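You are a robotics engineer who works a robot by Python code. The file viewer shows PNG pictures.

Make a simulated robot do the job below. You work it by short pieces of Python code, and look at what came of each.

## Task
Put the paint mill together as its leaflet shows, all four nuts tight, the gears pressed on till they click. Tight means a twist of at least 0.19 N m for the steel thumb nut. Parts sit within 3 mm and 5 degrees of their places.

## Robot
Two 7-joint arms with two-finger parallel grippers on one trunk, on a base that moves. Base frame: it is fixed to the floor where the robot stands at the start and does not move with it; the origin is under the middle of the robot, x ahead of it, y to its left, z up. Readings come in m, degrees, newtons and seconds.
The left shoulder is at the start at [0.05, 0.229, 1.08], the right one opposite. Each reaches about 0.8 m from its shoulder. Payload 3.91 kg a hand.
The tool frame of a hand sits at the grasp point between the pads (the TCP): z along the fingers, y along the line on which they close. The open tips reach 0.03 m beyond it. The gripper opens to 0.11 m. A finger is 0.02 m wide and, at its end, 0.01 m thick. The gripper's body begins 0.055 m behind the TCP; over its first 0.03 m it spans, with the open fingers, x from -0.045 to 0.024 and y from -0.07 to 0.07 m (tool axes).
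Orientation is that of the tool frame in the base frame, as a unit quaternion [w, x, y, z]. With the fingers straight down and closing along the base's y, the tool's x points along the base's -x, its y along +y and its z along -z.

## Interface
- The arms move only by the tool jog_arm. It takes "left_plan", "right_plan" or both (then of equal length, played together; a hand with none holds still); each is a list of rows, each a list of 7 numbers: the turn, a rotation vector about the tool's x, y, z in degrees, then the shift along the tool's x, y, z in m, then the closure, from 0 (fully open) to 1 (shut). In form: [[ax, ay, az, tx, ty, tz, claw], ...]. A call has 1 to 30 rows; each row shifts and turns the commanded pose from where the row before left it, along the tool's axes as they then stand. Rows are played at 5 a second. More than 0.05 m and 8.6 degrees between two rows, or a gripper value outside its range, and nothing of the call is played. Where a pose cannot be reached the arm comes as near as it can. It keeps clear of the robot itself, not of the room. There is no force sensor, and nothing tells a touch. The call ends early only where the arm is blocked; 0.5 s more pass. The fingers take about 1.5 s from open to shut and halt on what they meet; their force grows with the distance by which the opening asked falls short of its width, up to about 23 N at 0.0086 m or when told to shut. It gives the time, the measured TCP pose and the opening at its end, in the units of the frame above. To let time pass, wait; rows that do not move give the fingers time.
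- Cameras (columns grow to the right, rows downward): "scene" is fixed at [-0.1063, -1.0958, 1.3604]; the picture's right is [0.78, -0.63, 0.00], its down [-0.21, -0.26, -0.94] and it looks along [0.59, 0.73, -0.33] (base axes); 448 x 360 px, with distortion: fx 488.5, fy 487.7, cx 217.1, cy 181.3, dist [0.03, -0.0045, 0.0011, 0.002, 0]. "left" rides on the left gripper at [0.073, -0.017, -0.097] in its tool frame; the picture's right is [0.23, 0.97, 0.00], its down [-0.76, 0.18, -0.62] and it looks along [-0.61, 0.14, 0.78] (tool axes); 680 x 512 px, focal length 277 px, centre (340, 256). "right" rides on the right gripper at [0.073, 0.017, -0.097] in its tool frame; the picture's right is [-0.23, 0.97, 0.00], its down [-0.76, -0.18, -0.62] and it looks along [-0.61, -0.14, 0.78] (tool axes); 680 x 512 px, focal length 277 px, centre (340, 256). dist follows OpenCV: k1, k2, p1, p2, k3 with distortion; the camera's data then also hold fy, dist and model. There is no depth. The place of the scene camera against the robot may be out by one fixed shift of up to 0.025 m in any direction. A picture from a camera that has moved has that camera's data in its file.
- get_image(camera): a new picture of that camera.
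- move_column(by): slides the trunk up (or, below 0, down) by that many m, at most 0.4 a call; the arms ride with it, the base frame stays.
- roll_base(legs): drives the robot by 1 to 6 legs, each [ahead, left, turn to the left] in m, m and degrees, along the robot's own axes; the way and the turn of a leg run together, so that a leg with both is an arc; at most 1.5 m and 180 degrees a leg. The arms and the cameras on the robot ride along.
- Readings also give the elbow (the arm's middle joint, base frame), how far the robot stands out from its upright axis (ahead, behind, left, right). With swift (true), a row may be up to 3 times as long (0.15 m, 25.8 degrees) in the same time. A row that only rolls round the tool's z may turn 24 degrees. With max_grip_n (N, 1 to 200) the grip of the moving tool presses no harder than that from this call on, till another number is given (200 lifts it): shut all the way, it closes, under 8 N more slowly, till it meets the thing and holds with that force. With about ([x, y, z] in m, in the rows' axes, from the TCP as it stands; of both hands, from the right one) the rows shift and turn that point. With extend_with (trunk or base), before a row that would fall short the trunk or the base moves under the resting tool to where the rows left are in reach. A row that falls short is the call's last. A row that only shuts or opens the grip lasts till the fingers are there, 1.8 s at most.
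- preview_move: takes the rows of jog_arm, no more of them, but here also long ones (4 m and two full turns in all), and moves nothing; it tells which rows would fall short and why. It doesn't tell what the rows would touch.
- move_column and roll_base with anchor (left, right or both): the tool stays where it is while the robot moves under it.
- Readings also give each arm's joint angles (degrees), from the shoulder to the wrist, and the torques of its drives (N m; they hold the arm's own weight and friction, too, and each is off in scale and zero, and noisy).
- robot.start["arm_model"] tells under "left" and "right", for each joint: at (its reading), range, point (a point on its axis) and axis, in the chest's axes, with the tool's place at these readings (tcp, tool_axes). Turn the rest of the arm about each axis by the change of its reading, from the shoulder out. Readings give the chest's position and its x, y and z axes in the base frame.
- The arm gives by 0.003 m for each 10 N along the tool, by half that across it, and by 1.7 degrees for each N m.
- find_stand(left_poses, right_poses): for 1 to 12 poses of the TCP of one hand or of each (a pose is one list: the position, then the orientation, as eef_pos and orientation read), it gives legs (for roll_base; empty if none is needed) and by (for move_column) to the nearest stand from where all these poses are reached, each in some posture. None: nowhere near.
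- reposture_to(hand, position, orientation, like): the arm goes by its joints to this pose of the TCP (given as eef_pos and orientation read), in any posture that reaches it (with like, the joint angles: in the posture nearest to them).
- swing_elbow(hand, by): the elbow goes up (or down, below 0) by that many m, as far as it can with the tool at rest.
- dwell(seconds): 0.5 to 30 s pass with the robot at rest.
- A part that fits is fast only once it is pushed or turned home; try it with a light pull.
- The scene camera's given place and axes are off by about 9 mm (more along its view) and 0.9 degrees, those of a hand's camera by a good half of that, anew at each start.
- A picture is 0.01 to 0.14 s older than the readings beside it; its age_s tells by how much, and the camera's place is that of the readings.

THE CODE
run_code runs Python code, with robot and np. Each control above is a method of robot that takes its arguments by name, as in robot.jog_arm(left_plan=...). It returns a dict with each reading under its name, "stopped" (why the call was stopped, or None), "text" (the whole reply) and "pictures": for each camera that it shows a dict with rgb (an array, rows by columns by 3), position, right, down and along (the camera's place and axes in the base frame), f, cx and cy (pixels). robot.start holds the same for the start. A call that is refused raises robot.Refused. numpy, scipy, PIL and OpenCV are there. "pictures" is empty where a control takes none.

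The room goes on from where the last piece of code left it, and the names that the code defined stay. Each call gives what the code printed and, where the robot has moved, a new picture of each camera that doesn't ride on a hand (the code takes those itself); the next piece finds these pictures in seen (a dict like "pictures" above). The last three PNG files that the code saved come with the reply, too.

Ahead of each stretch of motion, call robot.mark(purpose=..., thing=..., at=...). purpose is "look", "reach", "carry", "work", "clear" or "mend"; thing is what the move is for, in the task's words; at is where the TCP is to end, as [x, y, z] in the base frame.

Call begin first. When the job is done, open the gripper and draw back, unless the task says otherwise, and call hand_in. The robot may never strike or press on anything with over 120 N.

Request:
begin()

```text
The code runs in /workdir/runs/start0.
time_s: 0.0
left_eef_pos: [0.3501, 0.0457, 1.1402]
left_orientation: [0.0, 0.0, 1.0, 0.0]
left_gripper_width: 0.1098
left_joint angles: [115.8, 20.7, -72.7, 97.7, -60.6, 110.8, -93.6]
left_joint torques: [8.85, -0.08, 5.7, -2.58, 0.12, -0.03, -0.06]
left_elbow: [0.3136, 0.3235, 1.2144]
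right_eef_pos: [0.3237, -0.2623, 1.0735]
right_orientation: [0.0, 0.001, 1.0, 0.001]
right_gripper_width: 0.11
right_joint angles: [-10.8, 127.5, 35.1, 121.9, -48.3, 86.1, -134.1]
right_joint torques: [6.36, 5.68, 4.13, -3.52, -0.02, -0.05, -0.04]
right_elbow: [0.1056, -0.4673, 1.2739]
trunk travel left (down, up): [-0.3, 0.203]
robot x, y, heading: [0.0009, -0.0, 0.1]
stands out: [0.395, 0.295, 0.384, 0.542]
chest position: [0.0002, 0.0004, 1.0801]
chest axes: [[1.0, 0.0, 0.0], [0.0, 1.0, 0.0], [0.0, 0.0, 1.0]]
at 0 s; pictures: scene
```

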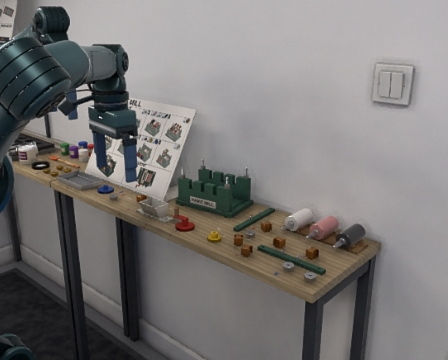

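```python
from PIL import Image
import json
print({k:v for k,v in robot.start.items() if k not in('pictures',)})
def save(p,name,scale=1):
    im=Image.fromarray(p['rgb'])
    if scale!=1: im=im.resize((int(im.width*scale),int(im.height*scale)),Image.LANCZOS)
    im.save(name)
for c in ['scene','left','right']:
    r=robot.get_image(camera=c)
    p=r['pictures'][c]
    print(c,{k:v for k,v in p.items() if k!='rgb'})
    save(p,c+'.png',3 if c=='scene' else 2)
print(r['text'])
```

```text
{'stopped': None, 'text': 'time_s: 0.0\nleft_eef_pos: [0.3501, 0.0457, 1.1402]\nleft_orientation: [0.0, 0.0, 1.0, 0.0]\nleft_gripper_width: 0.1098\nleft_joint angles: [115.8, 20.7, -72.7, 97.7, -60.6, 110.8, -93.6]\nleft_joint torques: [8.85, -0.08, 5.7, -2.58, 0.12, -0.03, -0.06]\nleft_elbow: [0.3136, 0.3235, 1.2144]\nright_eef_pos: [0.3237, -0.2623, 1.0735]\nright_orientation: [0.0, 0.001, 1.0, 0.001]\nright_gripper_width: 0.11\nright_joint angles: [-10.8, 127.5, 35.1, 121.9, -48.3, 86.1, -134.1]\nright_joint torques: [6.36, 5.68, 4.13, -3.52, -0.02, -0.05, -0.04]\nright_elbow: [0.1056, -0.4673, 1.2739]\ntrunk travel left (down, up): [-0.3, 0.203]\nrobot x, y, heading: [0.0009, -0.0, 0.1]\nstands out: [0.395, 0.295, 0.384, 0.542]\nchest position: [0.0002, 0.0004, 1.0801]\nchest axes: [[1.0, 0.0, 0.0], [0.0, 1.0, 0.0], [0.0, 0.0, 1.0]]', 'time_s': 0.0, 'left_eef_pos': [0.3501, 0.0457, 1.1402], 'left_orientation': [0.0, 0.0, 1.0, 0.0], 'left_gripper_width': 0.1098, 'left_joint angles': [115.8, 20.7, -72.7, 97.7, -60.6, 110.8, -93.6], 'left_joint torques': [8.85, -0.08, 5.7, -2.58, 0.12, -0.03, -0.06], 'left_elbow': [0.3136, 0.3235, 1.2144], 'right_eef_pos': [0.3237, -0.2623, 1.0735], 'right_orientation': [0.0, 0.001, 1.0, 0.001], 'right_gripper_width': 0.11, 'right_joint angles': [-10.8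, 127.5, 35.1, 121.9, -48.3, 86.1, -134.1], 'right_joint torques': [6.36, 5.68, 4.13, -3.52, -0.02, -0.05, -0.04], 'right_elbow': [0.1056, -0.4673, 1.2739], 'trunk travel left (down, up)': [-0.3, 0.203], 'robot x, y, heading': [0.0009, -0.0, 0.1], 'stands out': [0.395, 0.295, 0.384, 0.542], 'chest position': [0.0002, 0.0004, 1.0801], 'chest axes': [[1.0, 0.0, 0.0], [0.0, 1.0, 0.0], [0.0, 0.0, 1.0]], 'arm_model': {'left': {'at': [115.83, 20.73, -72.73, 97.74, -60.56, 110.81, -93.65], 'range': [[-66.0, 170.0], [-23.0, 147.0], [-147.0, 147.0], [2.0, 144.0], [-164.0, 164.0], [-115.0, 115.0], [-172.0, 172.0]], 'point': [[0.05, 0.1646, 0.0], [0.05, 0.229, 0.0], [0.1283, 0.2619, 0.0379], [0.3145, 0.3209, 0.1346], [0.3374, 0.236, 0.178], [0.3496, 0.0457, 0.2505], [0.3496, 0.0457, 0.1955]], 'axis': [[0.0, -1.0, 0.0], [-0.4357, 0.0, 0.9001], [-0.8418, -0.354, -0.4075], [0.5106, -0.2776, -0.8138], [-0.06, 0.9326, -0.3558], [0.9979, 0.0643, 0.0002], [-0.0002, 0.0006, 1.0]], 'slides': [False, False, False, False, False, False, False], 'tcp': [0.3497, 0.0456, 0.0605], 'tool_axes': [[-1.0, -0.0007, -0.0002], [-0.0007, 1.0, -0.0006], [0.0002, -0.0006, -1.0]]}, 'right': {'at': [-10.85, 127.51, 35.09, 121.94, -48.33, 86.1, -134.08], 'range': [[-66.0, 170.0], [-23.0, 147.0], [-147.0, 147.0], [2.0, 144.0], [-164.0, 164.0], [-115.0, 115.0], [-172.0, 172.0]], 'point': [[0.05, -0.1646, 0.0], [0.05, -0.229, 0.0], [0.0607, -0.3028, 0.0556], [0.1033, -0.4679, 0.1913], [0.1813, -0.4088, 0.1981], [0.3229, -0.2626, 0.1844], [0.3229, -0.2626, 0.1294]], 'axis': [[0.0, -1.0, 0.0], [-0.9821, 0.0, 0.1882], [0.1146, -0.7932, 0.5981], [-0.4425, 0.4982, 0.7456], [0.6941, 0.7167, -0.067], [-0.7183, 0.6957, 0.0004], [0.0004, 0.001, -1.0]], 'slides': [False, False, False, False, False, False, False], 'tcp': [0.323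, -0.2624, -0.0056], 'tool_axes': [[-1.0, 0.0001, -0.0004], [0.0001, 1.0, 0.001], [0.0004, 0.001, -1.0]]}}}
scene {'position': array([-0.1063, -1.0958,  1.3604]), 'right': array([ 0.7781, -0.6281,  0.    ]), 'down': array([-0.2102, -0.2604, -0.9423]), 'along': array([ 0.5919,  0.7333, -0.3347]), 'f': 488.5, 'cx': 217.1, 'cy': 181.3, 'fy': 487.7, 'dist': array([ 0.03  , -0.0045,  0.0011,  0.002 ,  0.    ]), 'model': 'radial', 'age_s': 0.117}
left {'position': array([0.276 , 0.0294, 1.2369]), 'right': array([-2.284e-01,  9.736e-01, -6.000e-04]), 'down': array([0.7616, 0.179 , 0.6229]), 'along': array([ 0.6065,  0.1418, -0.7823]), 'f': 277.4, 'cx': 340.0, 'cy': 256.0, 'age_s': 0.104}
right {'position': array([ 0.2498, -0.2451,  1.1722]), 'right': array([0.2278, 0.9737, 0.001 ]), 'down': array([ 0.7613, -0.1788,  0.6232]), 'along': array([ 0.607 , -0.1412, -0.782 ]), 'f': 277.4, 'cx': 340.0, 'cy': 256.0, 'age_s': 0.1}
taken
at 0 s; pictures: scene.png, left.png, right.png
```

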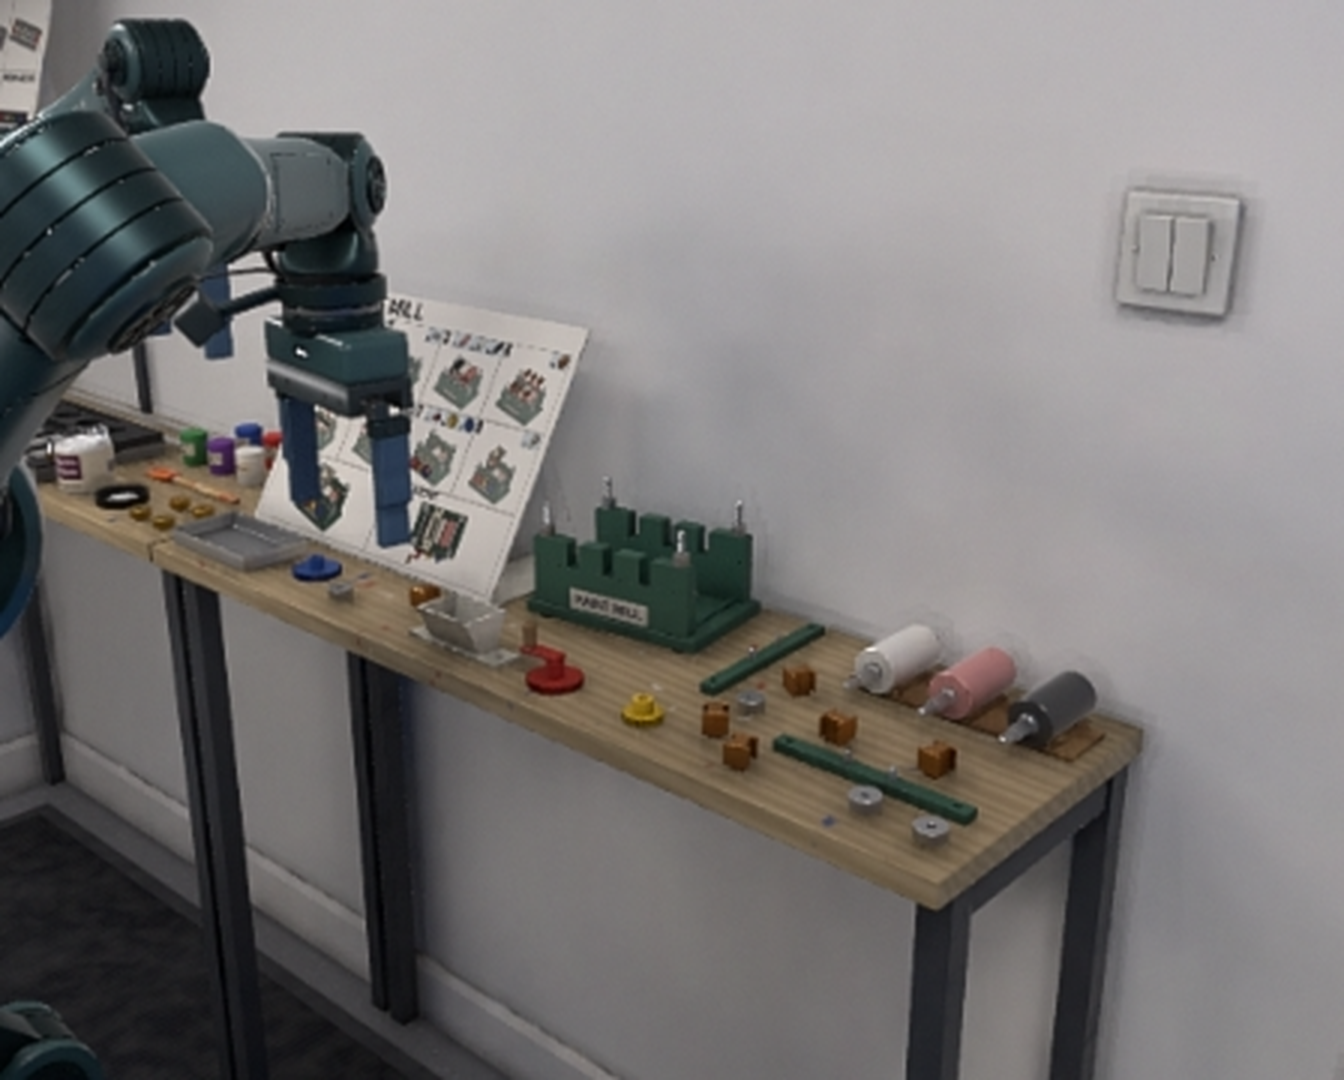

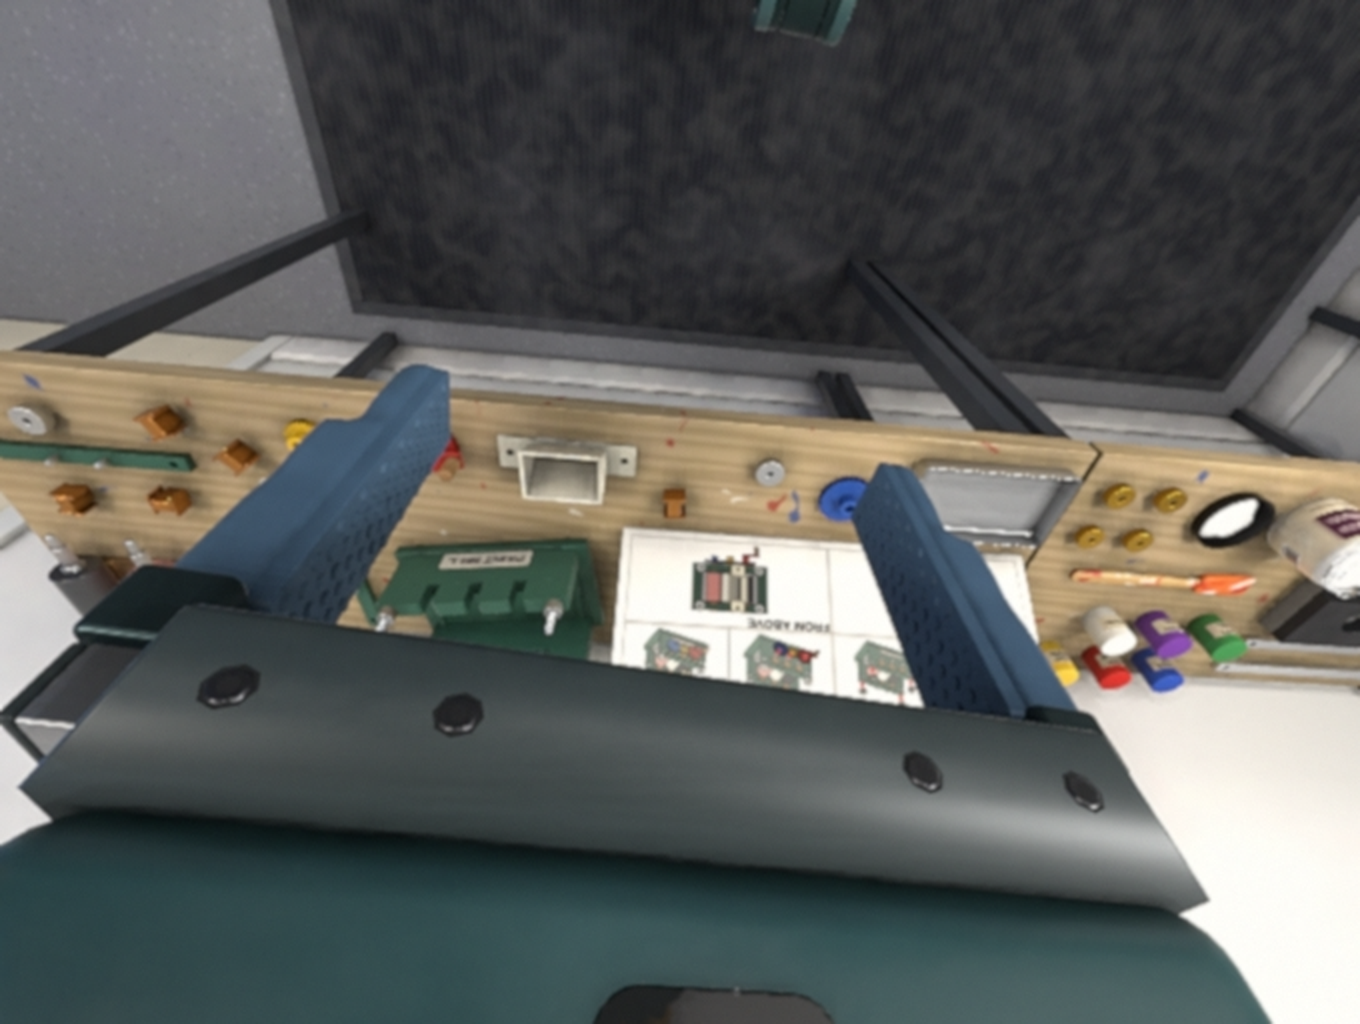

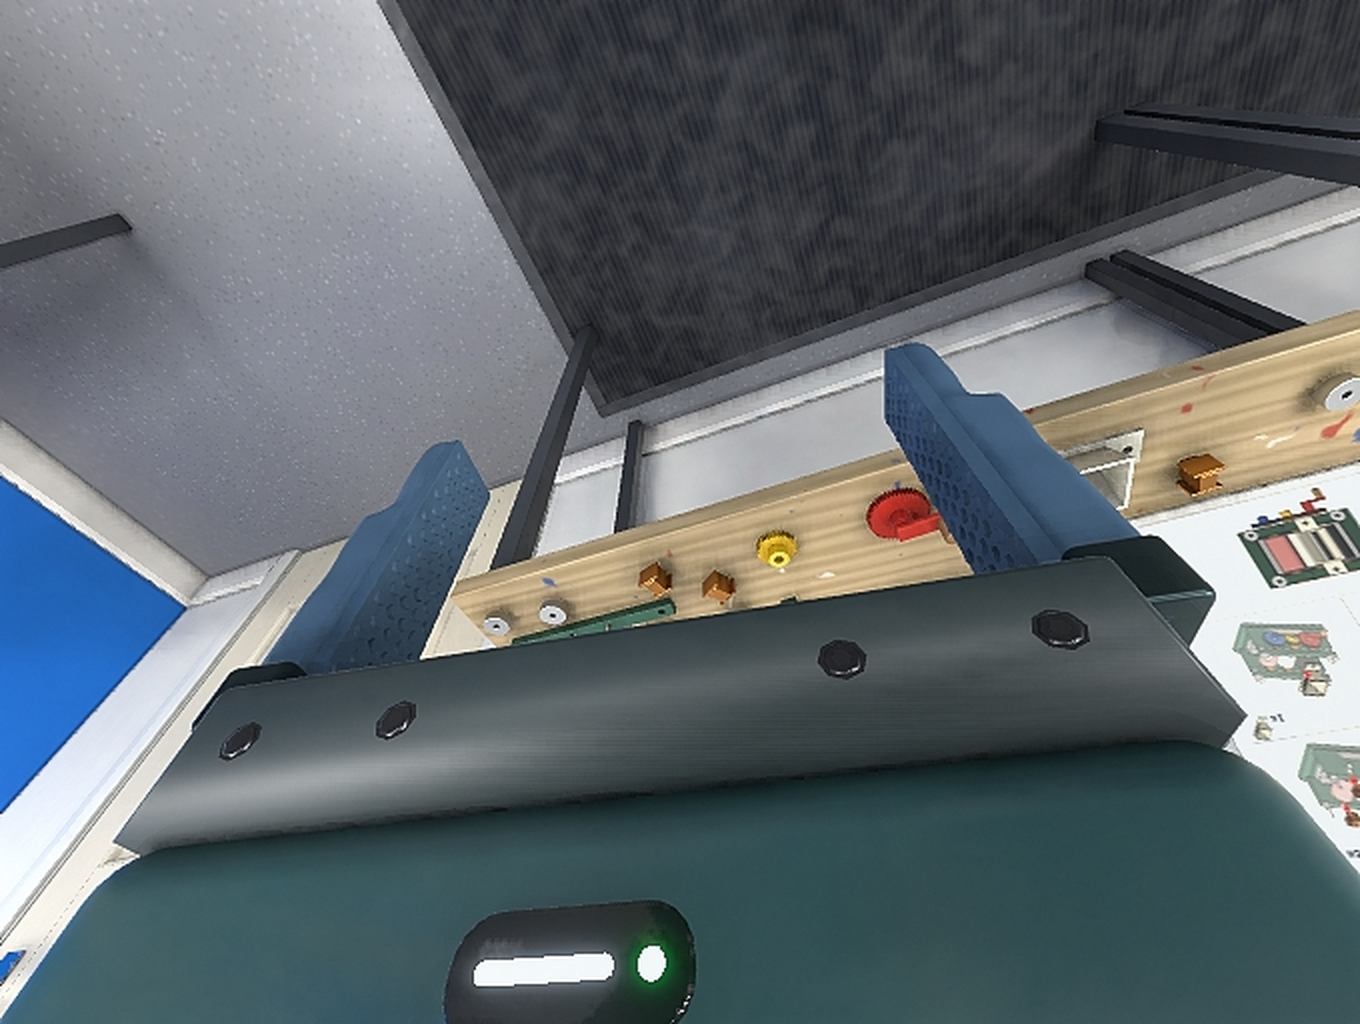

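```python
import cv2
from scipy.spatial.transform import Rotation as Rot
np.set_printoptions(precision=4,suppress=True,linewidth=160)
PICS={}
def snap(c,name=None):
    r=robot.get_image(camera=c); p=r['pictures'][c]
    if name: PICS[name]=p
    return p
def ray(p,u,v):
    if 'dist' in p:
        K=np.array([[p['f'],0,p['cx']],[0,p['fy'],p['cy']],[0,0,1]])
        x,y=cv2.undistortPoints(np.array([[[u,v]]],float),K,np.array(p['dist']))[0,0]
    else:
        x,y=(u-p['cx'])/p['f'],(v-p['cy'])/p['f']
    d=np.array(p['right'])*x+np.array(p['down'])*y+np.array(p['along'])
    return np.array(p['position']),d/np.linalg.norm(d)
def onz(p,u,v,z):
    o,d=ray(p,u,v); return o+d*(z-o[2])/d[2]
def tri(obs):
    A=np.zeros((3,3));b=np.zeros(3);rs=[]
    for p,u,v in obs:
        o,d=ray(p,u,v);M=np.eye(3)-np.outer(d,d);A+=M;b+=M@o;rs.append((o,M))
    X=np.linalg.solve(A,b)
    return X,[round(float(np.linalg.norm(M@(X-o))),4) for o,M in rs]
def proj(p,X):
    X=np.atleast_2d(X)-np.array(p['position'])
    x=X@np.array(p['right']);y=X@np.array(p['down']);z=X@np.array(p['along'])
    x=x/z;y=y/z
    if 'dist' in p:
        k1,k2,p1,p2,k3=p['dist'];r2=x*x+y*y;s=1+k1*r2+k2*r2*r2
        x,y=x*s+2*p1*x*y+p2*(r2+2*x*x),y*s+p1*(r2+2*y*y)+2*p2*x*y
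    return np.stack([p['cx']+p['f']*x,p['cy']+p.get('fy',p['f'])*y],1)
S=snap('scene','S0');L=snap('left','L0');R=snap('right','R0')
for n,obs in dict(nut=[(L,385,236),(R,672,197),(S,113.5,197)],blk=[(L,337,251),(R,600,236),(S,141,198)],
   yel=[(L,149,217),(R,388.5,275),(S,214,236)],nut2=[(L,13,210),(R,276,307),(S,288.5,266)],b2=[(L,79,211),(R,327,289),(S,246.5,250)]).items():
    print(n,tri(obs),tri(obs[:2]))
def crop(p,box,name,scale=4,rot=False):
    im=Image.fromarray(p['rgb']).crop(box); im=im.resize((im.width*scale,im.height*scale),Image.BICUBIC)
    if rot: im=im.rotate(180)
    im.save(name)
crop(S,(70,90,210,210),'a.png',8)
crop(S,(160,140,400,310),'b.png',6)
crop(R,(560,200,680,470),'c.png',5,True)
```

```text
nut (array([0.5257, 0.1718, 0.8207]), [0.0078, 0.0061, 0.0102]) (array([0.5382, 0.1775, 0.8098]), [0.0029, 0.0029])
blk (array([0.5726, 0.0924, 0.8283]), [0.0082, 0.008, 0.008]) (array([0.5893, 0.0983, 0.8122]), [0.0043, 0.0043])
yel (array([ 0.5827, -0.234 ,  0.8238]), [0.0046, 0.004, 0.0026]) (array([ 0.5912, -0.2375,  0.8151]), [0.0028, 0.0028])
nut2 (array([ 0.6184, -0.4522,  0.8233]), [0.0063, 0.0048, 0.0024]) (array([ 0.6303, -0.463 ,  0.8121]), [0.0043, 0.0043])
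b2 (array([ 0.5924, -0.3438,  0.8261]), [0.007, 0.0062, 0.0027]) (array([ 0.6057, -0.3529,  0.8123]), [0.0049, 0.0049])
at 0 s; pictures: a.png, b.png, c.png
```

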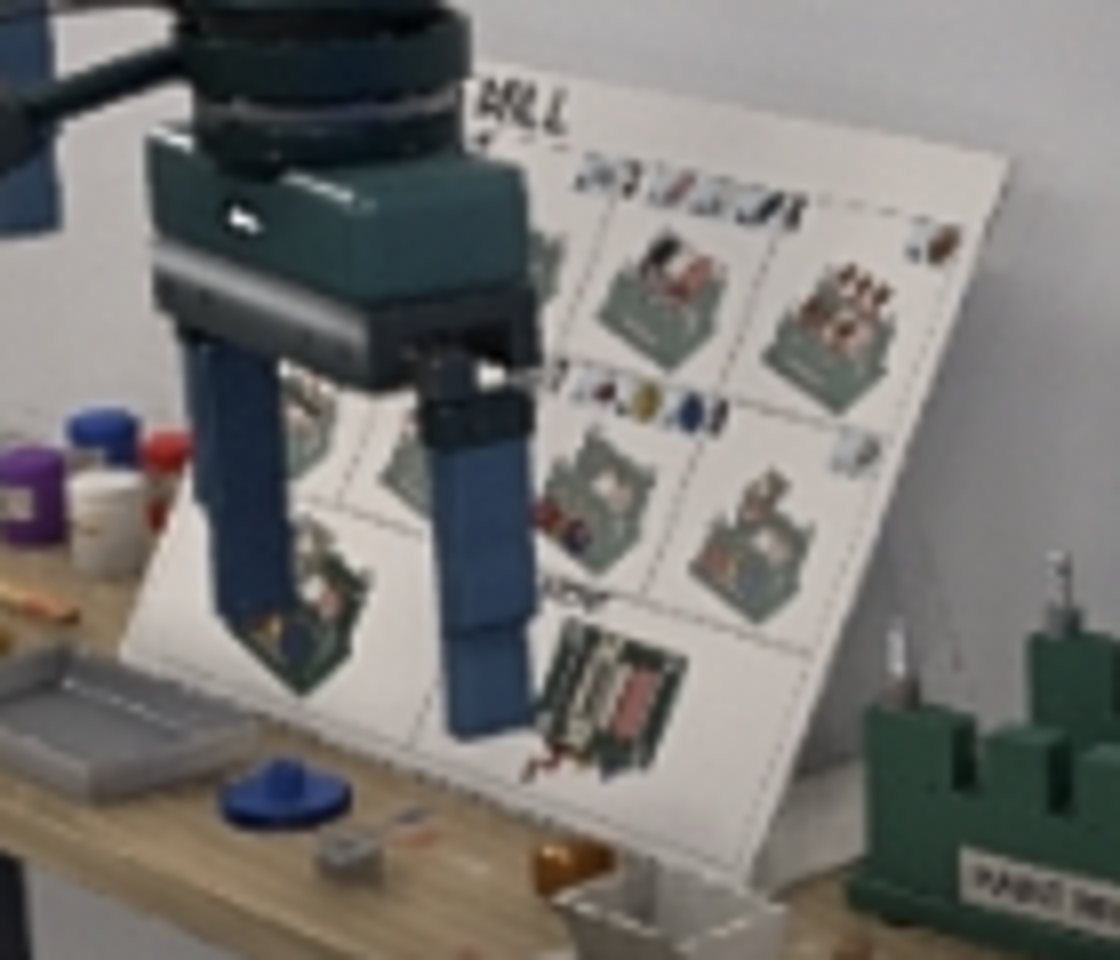

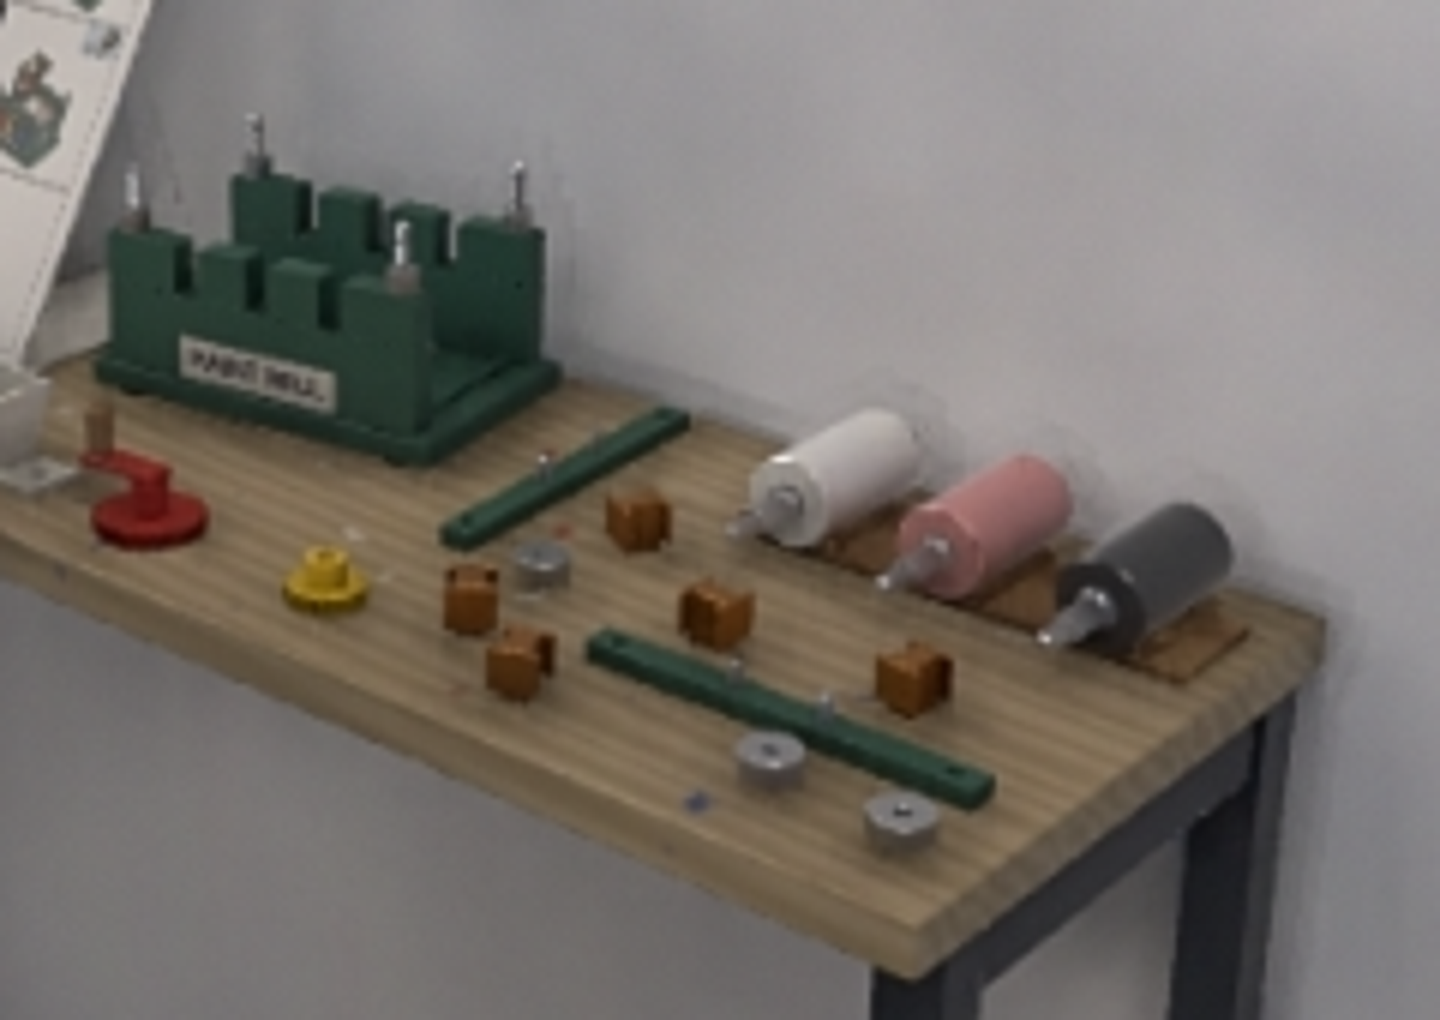

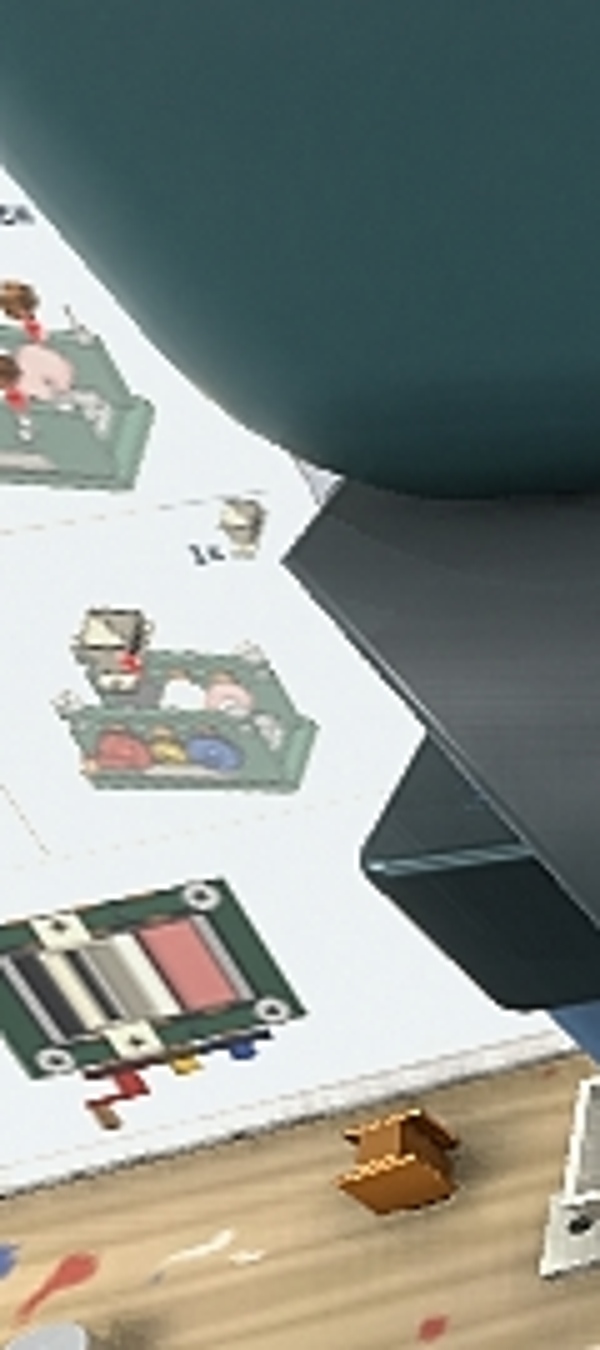

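```python
def topview(p,z,x0,x1,y0,y1,res=0.001,grid=0.05,name=None):
    xs=np.arange(x1,x0,-res); ys=np.arange(y1,y0,-res)
    X,Y=np.meshgrid(xs,ys,indexing='ij')
    P=np.stack([X.ravel(),Y.ravel(),np.full(X.size,z)],1)
    uv=proj(p,P).astype(np.float32)
    im=cv2.remap(np.ascontiguousarray(p['rgb']),uv[:,0].reshape(X.shape),uv[:,1].reshape(X.shape),cv2.INTER_CUBIC)
    if grid:
        ov=im.copy()
        for x in np.arange(np.ceil(x0/grid)*grid,x1,grid):
            r=int(round((x1-x)/res)); cv2.line(ov,(0,r),(im.shape[1],r),(0,255,255),1); cv2.putText(im,'%.3f'%x,(2,r-2),0,0.4,(255,0,255),1);cv2.putText(ov,'%.3f'%x,(2,r-2),0,0.4,(255,0,255),1)
        for y in np.arange(np.ceil(y0/grid)*grid,y1,grid):
            c=int(round((y1-y)/res)); cv2.line(ov,(c,0),(c,im.shape[0]),(0,255,255),1); cv2.putText(im,'%.3f'%y,(c+2,12),0,0.4,(255,0,255),1);cv2.putText(ov,'%.3f'%y,(c+2,12),0,0.4,(255,0,255),1)
        im=cv2.addWeighted(im,0.7,ov,0.3,0)
    if name: Image.fromarray(im).save(name)
    return im
topview(S,0.81,0.4,1.0,-0.7,0.7,name='a.png')
topview(L,0.80,0.4,1.0,-0.7,0.7,name='b.png')
print(onz(L,311,264,0.805),onz(L,512,278,0.805), onz(S,164,200,0.81),onz(S,85,172,0.81))
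print(tri([(L,276,304),(S,182.5,168)]),tri([(L,192,308),(S,227,178)]))
```

```text
[0.6446 0.0549 0.805 ] [0.5854 0.4768 0.805 ] [0.6347 0.0792 0.81  ] [0.5639 0.4824 0.81  ]
(array([0.6505, 0.0044, 0.9239]), [0.0049, 0.0049]) (array([ 0.6987, -0.137 ,  0.9206]), [0.0052, 0.0052])
at 0 s; pictures: a.png, b.png
```

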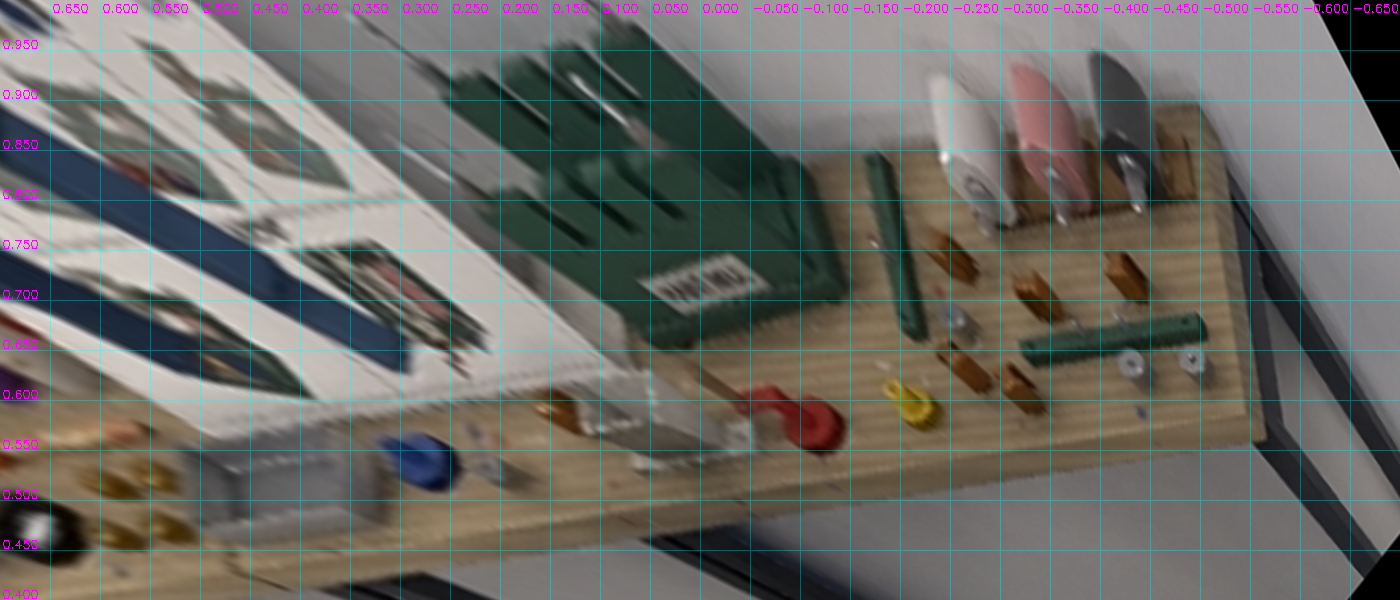

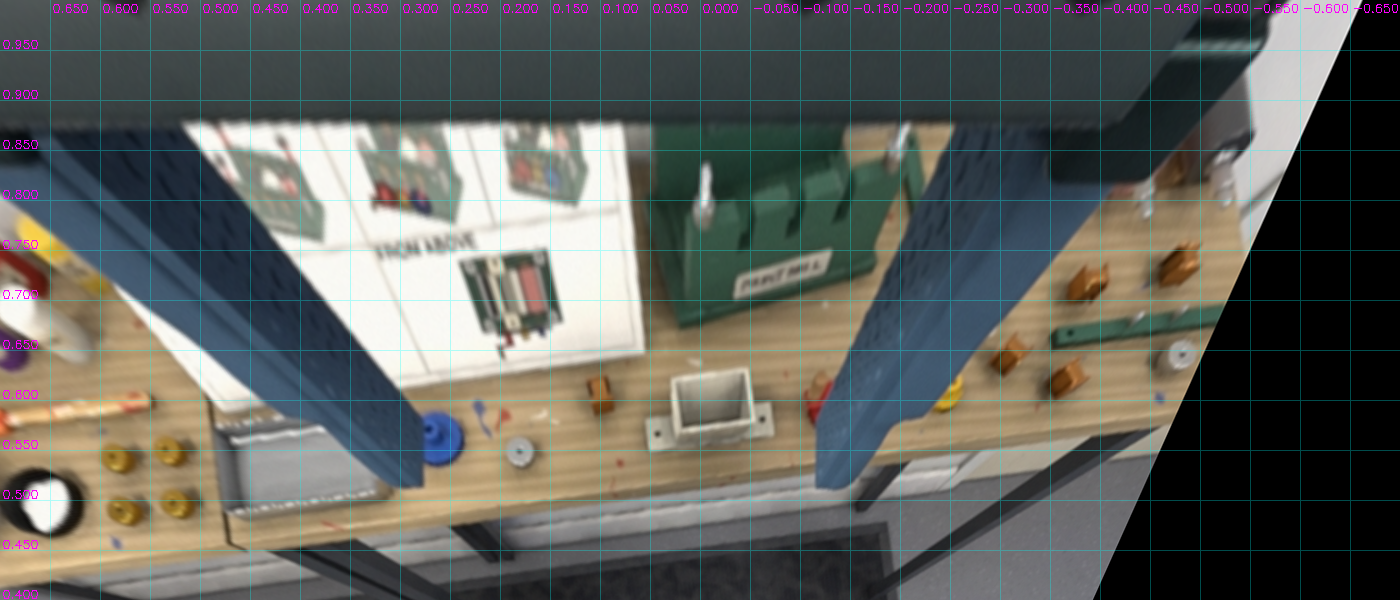

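```python
def onplane(p,u,v,P0,n):
    o,d=ray(p,u,v); return o+d*((P0-o)@n)/(d@n)
BR=onz(S,164,200,0.81);BL=onz(S,85,172,0.81); e=(BL-BR)/np.linalg.norm(BL-BR)
TR=onplane(S,196.3,109.5,BR,e); print(BR,BL,TR,np.linalg.norm(TR-BR))
def Rq(q): return Rot.from_quat([q[1],q[2],q[3],q[0]]).as_matrix()
def qR(R): 
    q=Rot.from_matrix(R).as_quat(); return [float(q[3]),float(q[0]),float(q[1]),float(q[2])]
def Rz(d): return Rot.from_euler('z',d,degrees=True).as_matrix()
def Ry(d): return Rot.from_euler('y',d,degrees=True).as_matrix()
def Rx(d): return Rot.from_euler('x',d,degrees=True).as_matrix()
R0=np.diag([-1.,1,-1])
def down(yaw=0,pitch=0,roll=0): # yaw about base z; pitch>0: fingers lean ahead (away from camera side)
    return Rz(yaw)@Ry(-pitch)@Rx(roll)@R0
AM=robot.start['arm_model']
def fk(h,q,full=False):
    m=AM[h];R=np.eye(3);t=np.zeros(3);pts=[];axs=[]
    for i in range(7):
        a=np.array(m['axis'][i]);a=a/np.linalg.norm(a);P=np.array(m['point'][i])
        pts.append(R@P+t);axs.append(R@a)
        Ri=Rot.from_rotvec(a*np.radians(q[i]-m['at'][i])).as_matrix()
        t=t+R@(P-Ri@P);R=R@Ri
    p=R@np.array(m['tcp'])+t;Rt=R@np.array(m['tool_axes']).T
    return (p,Rt,np.array(pts),np.array(axs)) if full else (p,Rt)
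for h in ['left','right']:
    p,Rt,pts,axs=fk(h,[0]*7,True);print(h,p,'\n',Rt,'\n',pts,'\n',axs)
print([m for m in dir(robot) if not m.startswith('_')])
def pose(p,R): return [float(x) for x in p]+qR(R)
r=robot.find_stand(right_poses=[pose([0.83,-0.43,0.85],down(7)),pose([0.76,0.05,0.93],down(17)),pose([0.63,-0.49,0.83],down(7)),pose([0.58,-0.11,0.83],down(7))],left_poses=[pose([0.56,0.26,0.83],down(7)),pose([0.6,0.1,0.83],down(7)),pose([0.76,0.05,0.93],down(17))])
print(r['text'])
print(onz(L,402,10,0.1),onz(L,402,20,0.1))
```

```text
[0.6347 0.0792 0.81  ] [0.5639 0.4824 0.81  ] [0.7804 0.1048 1.0657] 0.29540317669258864
left [ 0.0501  0.2291 -0.8   ] 
 [[-1.      0.     -0.0001]
 [ 0.      1.      0.    ]
 [ 0.      0.     -1.    ]] 
 [[ 0.05    0.1646  0.    ]
 [ 0.05    0.229   0.    ]
 [ 0.05    0.229  -0.093 ]
 [ 0.07    0.229  -0.31  ]
 [ 0.0499  0.229  -0.406 ]
 [ 0.05    0.2291 -0.61  ]
 [ 0.0501  0.2291 -0.665 ]] 
 [[ 0.     -1.      0.    ]
 [ 1.      0.     -0.    ]
 [-0.     -0.      1.    ]
 [-0.0001 -1.      0.    ]
 [ 0.      0.      1.    ]
 [-0.0001 -1.      0.    ]
 [ 0.0001 -0.      1.    ]]
right [ 0.0502 -0.229  -0.8001] 
 [[-1.  0.  0.]
 [ 0.  1.  0.]
 [-0.  0. -1.]] 
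 [[ 0.05   -0.1646  0.    ]
 [ 0.05   -0.229   0.    ]
 [ 0.05   -0.229  -0.093 ]
 [ 0.07   -0.2291 -0.31  ]
 [ 0.0501 -0.2291 -0.4061]
 [ 0.0501 -0.2291 -0.6101]
 [ 0.0502 -0.229  -0.6651]] 
 [[ 0.     -1.      0.    ]
 [-1.      0.     -0.    ]
 [ 0.     -0.0001 -1.    ]
 [-0.0001 -1.      0.    ]
 [ 0.      0.     -1.    ]
 [-0.     -1.     -0.    ]
 [ 0.      0.     -1.    ]]
['Refused', 'start']
legs: [[0.3, -0.075, 0.0], [0.0, 0.0, 15.0]]
by: 0.0
[0.1738 0.2003 0.1   ] [0.1959 0.2088 0.1   ]
at 0 s; pictures: scene
```

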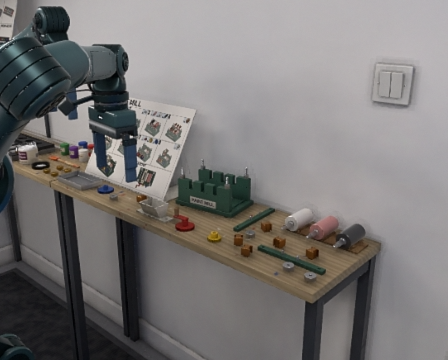

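```python
ST={}
def upd(r):
    for k,v in r.items():
        if k not in('pictures','text'): ST[k]=v
    return r
def cur(h): return np.array(ST[h+'_eef_pos']),Rq(ST[h+'_orientation'])
def brief(r):
    print('t',r.get('time_s'),'stopped',r['stopped'])
    for h in('left','right'):
        print(h,r[h+'_eef_pos'],r[h+'_orientation'],'w',r[h+'_gripper_width'],'q',r[h+'_joint angles'],'elb',r[h+'_elbow'])
robot.mark(purpose='reach',thing='paint mill',at=[0.63,-0.26,1.07])
r=upd(robot.roll_base(legs=[[0.26,-0.083,10]]))
print(r['text'])
L=snap('left','L1');R=snap('right','R1')
def saverot(p,name,s=2):
    Image.fromarray(p['rgb'][:400]).resize((680*s,400*s),Image.BICUBIC).rotate(180).save(name)
saverot(L,'a.png');saverot(R,'b.png')
```

```text
time_s: 2.2
left_eef_pos: [0.6005, 0.049, 1.1403]
left_orientation: [0.0, -0.092, 0.996, -0.001]
left_gripper_width: 0.1098
left_joint angles: [115.8, 20.7, -72.7, 97.7, -60.6, 110.8, -93.6]
left_joint torques: [9.41, 0.19, 5.88, -2.82, 0.1, -0.02, -0.15]
left_elbow: [0.5181, 0.3164, 1.2147]
right_eef_pos: [0.6299, -0.2594, 1.0737]
right_orientation: [0.0, -0.091, 0.996, 0.001]
right_gripper_width: 0.11
right_joint angles: [-10.8, 127.5, 35.1, 121.9, -48.3, 86.1, -134.1]
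right_joint torques: [6.62, 5.27, 4.13, -3.46, -0.03, -0.07, -0.05]
right_elbow: [0.4525, -0.4989, 1.2691]
trunk travel left (down, up): [-0.3, 0.203]
robot x, y, heading: [0.2673, -0.0577, 10.3]
stands out: [0.395, 0.295, 0.384, 0.542]
chest position: [0.2663, -0.0593, 1.0797]
chest axes: [[0.9835, 0.1811, -0.0003], [-0.1811, 0.9835, 0.0002], [0.0003, -0.0001, 1.0]]
at 2 s; pictures: scene, a.png, b.png
```

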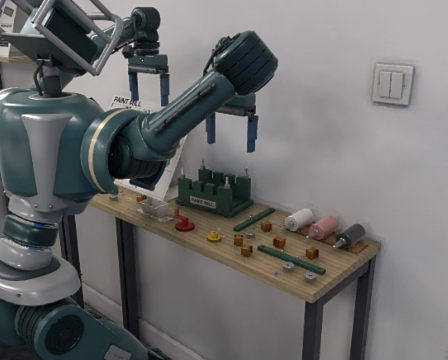

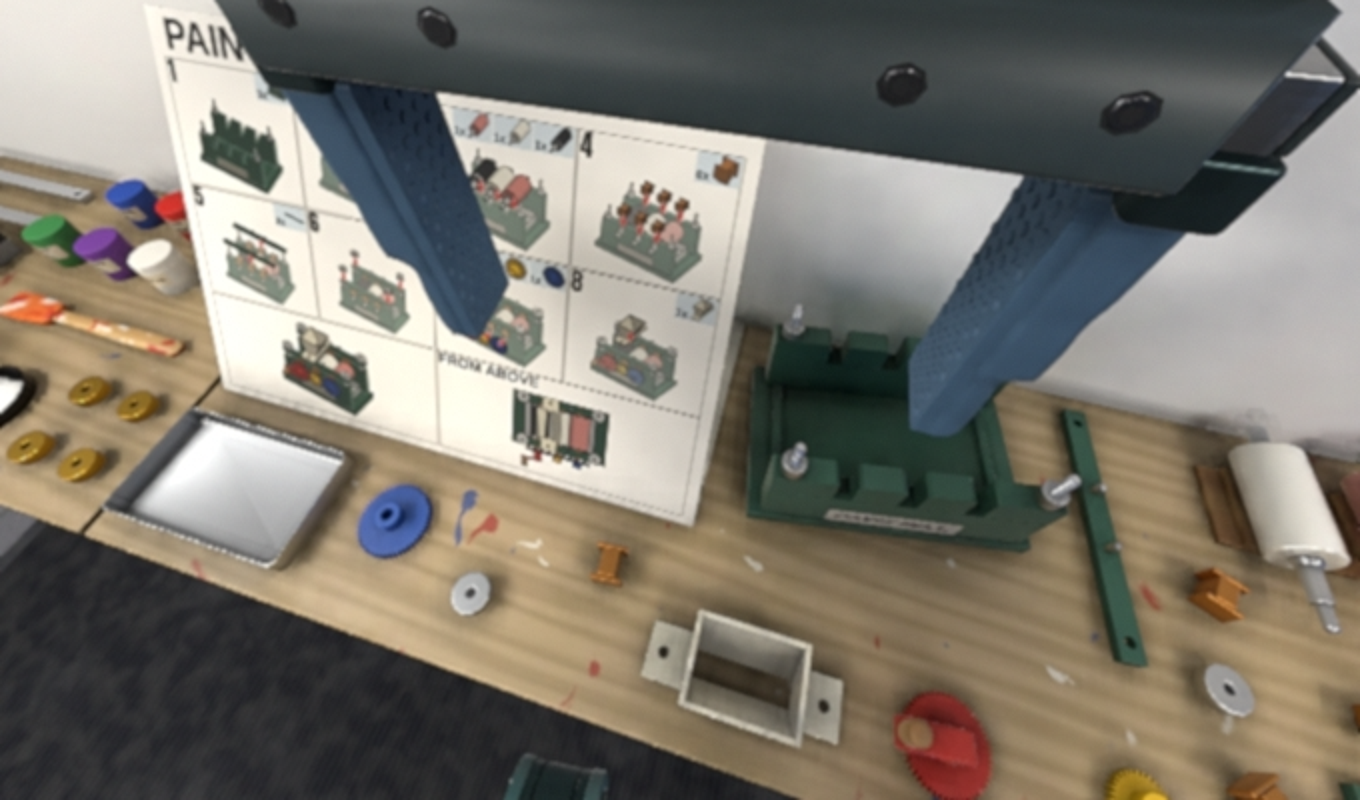

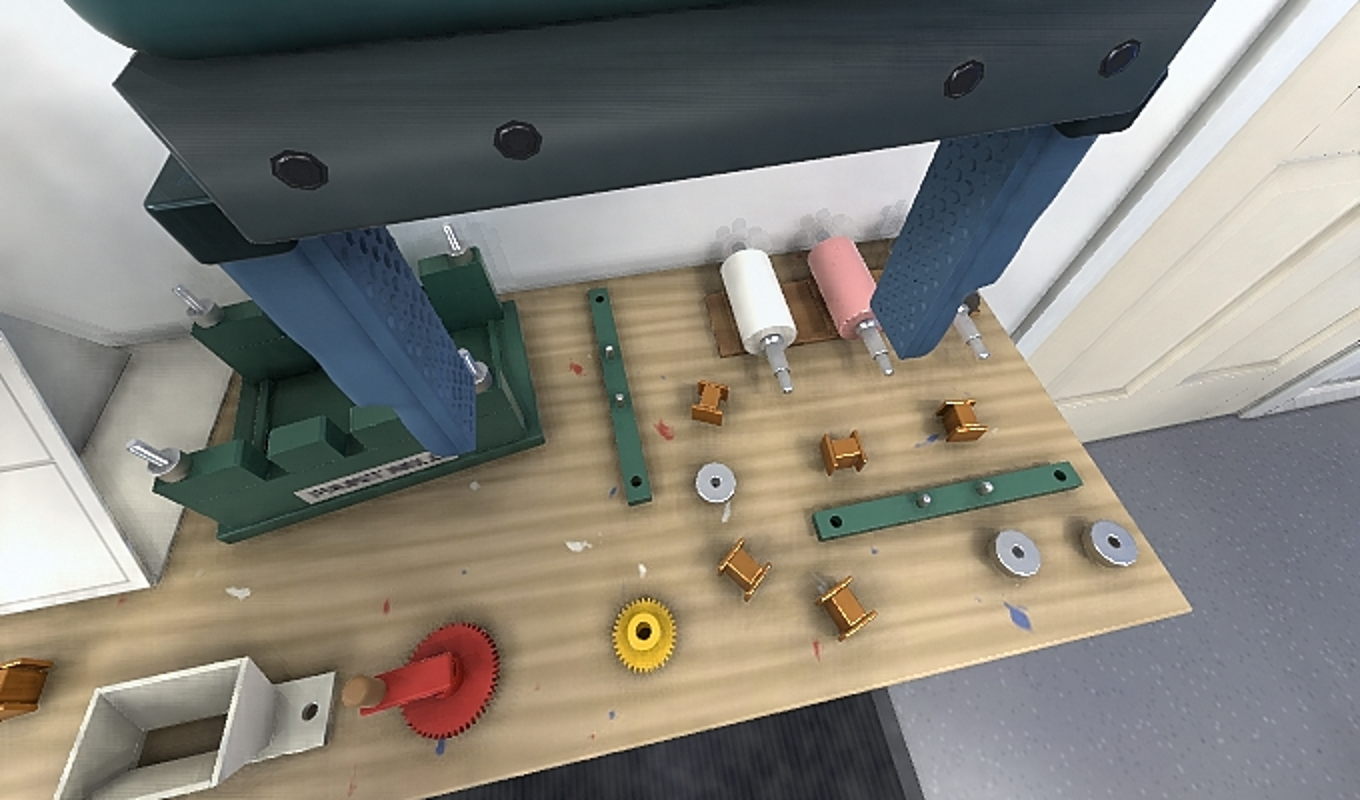

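```python
from scipy.spatial.transform import Slerp
CMD={h:[*cur(h),0.0] for h in('left','right')}
def claw(w): return float(np.clip(1-w/0.11,0,1))
def W(p=None,R=None,c=None,v=0.04,r=0.0,w=8.0): return dict(p=p,R=R,c=c,v=v,r=r,w=w)
def dense(start,wps):
    P=[np.array(start[0],float)];Rs=[start[1]];C=[start[2]]
    for w in wps:
        P.append(P[-1] if w['p'] is None else np.array(w['p'],float));Rs.append(Rs[-1] if w['R'] is None else w['R']);C.append(C[-1] if w['c'] is None else w['c'])
    n=len(wps)
    def at(s):
        i=min(int(s),n-1);f=s-i
        rv=Rot.from_matrix(Rs[i].T@Rs[i+1]).as_rotvec()
        return P[i]+(P[i+1]-P[i])*f,Rs[i]@Rot.from_rotvec(rv*f).as_matrix(),C[i]+(C[i+1]-C[i])*f,i
    ss=np.linspace(0,n,n*100+1);out=[list(at(s)) for s in ss]
    for k in range(1,n):
        rr=wps[k-1]['r'];l0=np.linalg.norm(P[k]-P[k-1]);l1=np.linalg.norm(P[k+1]-P[k])
        if rr>0 and l0>1e-5 and l1>1e-5:
            a=max(1,int(min(rr/l0,0.5)*100));b=max(1,int(min(rr/l1,0.5)*100))
            A=out[k*100-a][0].copy();B=out[k*100+b][0].copy()
            for j in range(-a,b+1):
                t=0.5+0.5*(j/a if j<0 else j/b)
                out[k*100+j][0]=(1-t)**2*A+2*t*(1-t)*P[k]+t*t*B
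    return out
def sample(start,wps,N=None):
    D=dense(start,wps);T=[0]
    for a,b in zip(D[:-1],D[1:]):
        w=wps[a[3]]
        rv=np.degrees(Rot.from_matrix(a[1].T@b[1]).as_rotvec())
        T.append(T[-1]+max(np.linalg.norm(b[0]-a[0])/w['v'],np.linalg.norm(rv)/w['w'],abs(b[2]-a[2])/0.14,1e-9))
    T=np.array(T);tot=T[-1]
    ease=1.0 if tot>2 else 0.0
    if N is None: N=max(1,int(np.ceil(tot+ease-1e-6)))
    ts=np.arange(1,N+1,dtype=float)
    if ease:
        vm=tot/(N-1);f=lambda t:(0.5*vm*t*t if t<1 else (vm*(t-0.5) if t<=N-1 else tot-0.5*vm*(N-t)**2))
        us=[f(t) for t in ts]
    else: us=ts/N*tot
    res=[]
    for u in us:
        k=min(max(np.searchsorted(T,u),1),len(T)-1);f_=(u-T[k-1])/(T[k]-T[k-1]);a,b=D[k-1],D[k];f_=min(max(f_,0),1)
        res.append((a[0]+(b[0]-a[0])*f_,a[1]@Rot.from_rotvec(Rot.from_matrix(a[1].T@b[1]).as_rotvec()*f_).as_matrix(),a[2]+(b[2]-a[2])*f_))
    return res
def torows(start,seq):
    p,R=start[0],start[1];rows=[]
    for p2,R2,c in seq:
        rows.append([float(x) for x in [*np.degrees(Rot.from_matrix(R.T@R2).as_rotvec()),*(R.T@(p2-p)),min(max(c,0),1)]]);p,R=p2,R2
    return rows
def plan(left=None,right=None):
    d={h:w for h,w in(('left',left),('right',right)) if w}
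    seq={h:sample(CMD[h],w) for h,w in d.items()};N=max(len(s) for s in seq.values())
    return {h:(seq[h] if len(seq[h])==N else sample(CMD[h],w,N)) for h,w in d.items()}
def pv(left=None,right=None):
    seq=plan(left,right)
    r=robot.preview_move(**{h+'_plan':torows(CMD[h],s)[:30] for h,s in seq.items()});print({h:len(s) for h,s in seq.items()},r['text']);return r
def err(h):
    p,R=cur(h);return (p-CMD[h][0])*1000,np.degrees(Rot.from_matrix(R@CMD[h][1].T).as_rotvec())
def play(seq,quiet=False,**kw):
    N=len(next(iter(seq.values())))
    for i in range(0,N,30):
        r=upd(robot.jog_arm(**{h+'_plan':torows(CMD[h],s[i:i+30]) for h,s in seq.items()},**kw))
        for h,s in seq.items(): CMD[h]=list(s[min(i+30,N)-1])
        if r['stopped']: print('STOPPED',r['stopped'],r['text']);break
    if not quiet:
        for h in seq:
            e=err(h);print(h,'t',r['time_s'],'n',N,'pos',r[h+'_eef_pos'],'err mm',e[0].round(1),'deg',e[1].round(1),'w',r[h+'_gripper_width'],'q',r[h+'_joint angles'],'tq',r[h+'_joint torques'])
        first=r['text'].split('time_s')[0].strip()
        if first: print('>>',first)
    return r
def go(left=None,right=None,**kw): return play(plan(left,right),**kw)
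CAMT={'left':(np.array([0.073,-0.017,-0.097]),None),'right':(np.array([0.073,0.017,-0.097]),None)}
for h,p in(('left',L),('right',R)):
    pp,RR=cur(h);CAMT[h]=(RR.T@(p['position']-pp),RR.T@np.stack([p['right'],p['down'],p['along']],1));print(CAMT[h])
def camat(h,p,R):
    t,M=CAMT[h];A=R@M
    return dict(position=p+R@t,right=A[:,0],down=A[:,1],along=A[:,2],f=277.4,cx=340.,cy=256.)
# leaflet corners from the two left pictures
uv=lambda x,y:(680-x/2,400-y/2)
print(tri([(PICS['L1'],*uv(696,525)),(PICS['L0'],311,264)]))
BR=onz(PICS['L1'],*uv(696,525),0.803);BL=onz(PICS['L1'],*uv(223,388),0.803);e=(BL-BR)/np.linalg.norm(BL-BR)
TL=onplane(PICS['L1'],*uv(147,8),BL,e);print(BR,BL,TL)
up=(TR-np.array([0.6347,0.0792,0.81]));up=up-(up@e)*e;up/=np.linalg.norm(up);al=np.cross(e,up)
def lookpose(h,cpos,Rc):
    t,M=CAMT[h];R=Rc@M.T;return cpos-R@t,R
Rc=np.stack([e,up,al],1)
cen=(BR+BL)/2+up*0.255
pl,Rl=lookpose('left',cen-al*0.21,Rc);print(pl,Rl)
c=camat('left',pl,Rl);print(proj(c,np.array([BR,BL,BR+up*.27,BL+up*.27])))
pv(left=[W(pl,Rl)])
```

```text
(array([ 0.0729, -0.0153, -0.0971]), array([[ 0.2242, -0.7622, -0.6074],
       [ 0.9746,  0.1739,  0.1415],
       [-0.0022, -0.6237,  0.7817]]))
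(array([ 0.0726,  0.0179, -0.0971]), array([[-0.2276, -0.7609, -0.6076],
       [ 0.9738, -0.1776, -0.1424],
       [ 0.0005, -0.6241,  0.7814]]))
(array([0.6459, 0.0563, 0.8038]), [0.0013, 0.0013])
[0.6462 0.0577 0.803 ] [0.5868 0.4813 0.803 ] [0.7375 0.5025 1.0625]
[0.6668 0.2749 1.0657] [[-0.9297  0.0721  0.3613]
 [ 0.096   0.9942  0.0485]
 [-0.3558  0.0797 -0.9312]]
[[ 57.5143 -80.8478]
 [622.5018 -80.8724]
 [ 57.5191 275.8313]
 [622.4803 275.8188]]
{'left': 8} every row is in reach
at 2 s; pictures: scene
```

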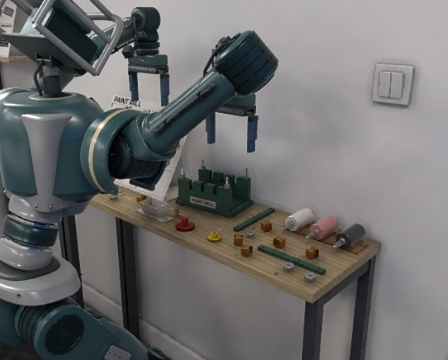

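```python
CAMT={'left':(np.array([0.073,-0.017,-0.097]),CAMT['left'][1]),'right':(np.array([0.073,0.017,-0.097]),CAMT['right'][1])}
cen=(BR+BL)/2+up*0.228
pl,Rl=lookpose('left',cen-al*0.22,Rc);print(pl)
robot.mark(purpose='look',thing='leaflet',at=pl.tolist())
go(left=[W(pl,Rl)])
L=snap('left','L2')
saverot(L,'a.png')
crop(L,(170,80,510,330),'b.png',4,True)
crop(L,(100,0,600,200),'c.png',3,True)
```

```text
[0.645  0.2735 1.0475]
left t 4.2 n 8 pos [0.6444, 0.2763, 1.0462] err mm [-0.6  2.8 -1.3] deg [ 0.1  0.3 -0.1] w 0.1098 q [111.6, 63.3, -86.3, 118.1, -87.4, 92.8, -140.5] tq [7.55, -3.83, 6.29, -1.32, -0.3, -0.1, -0.04]
at 4 s; pictures: scene, a.png, b.png, c.png
```

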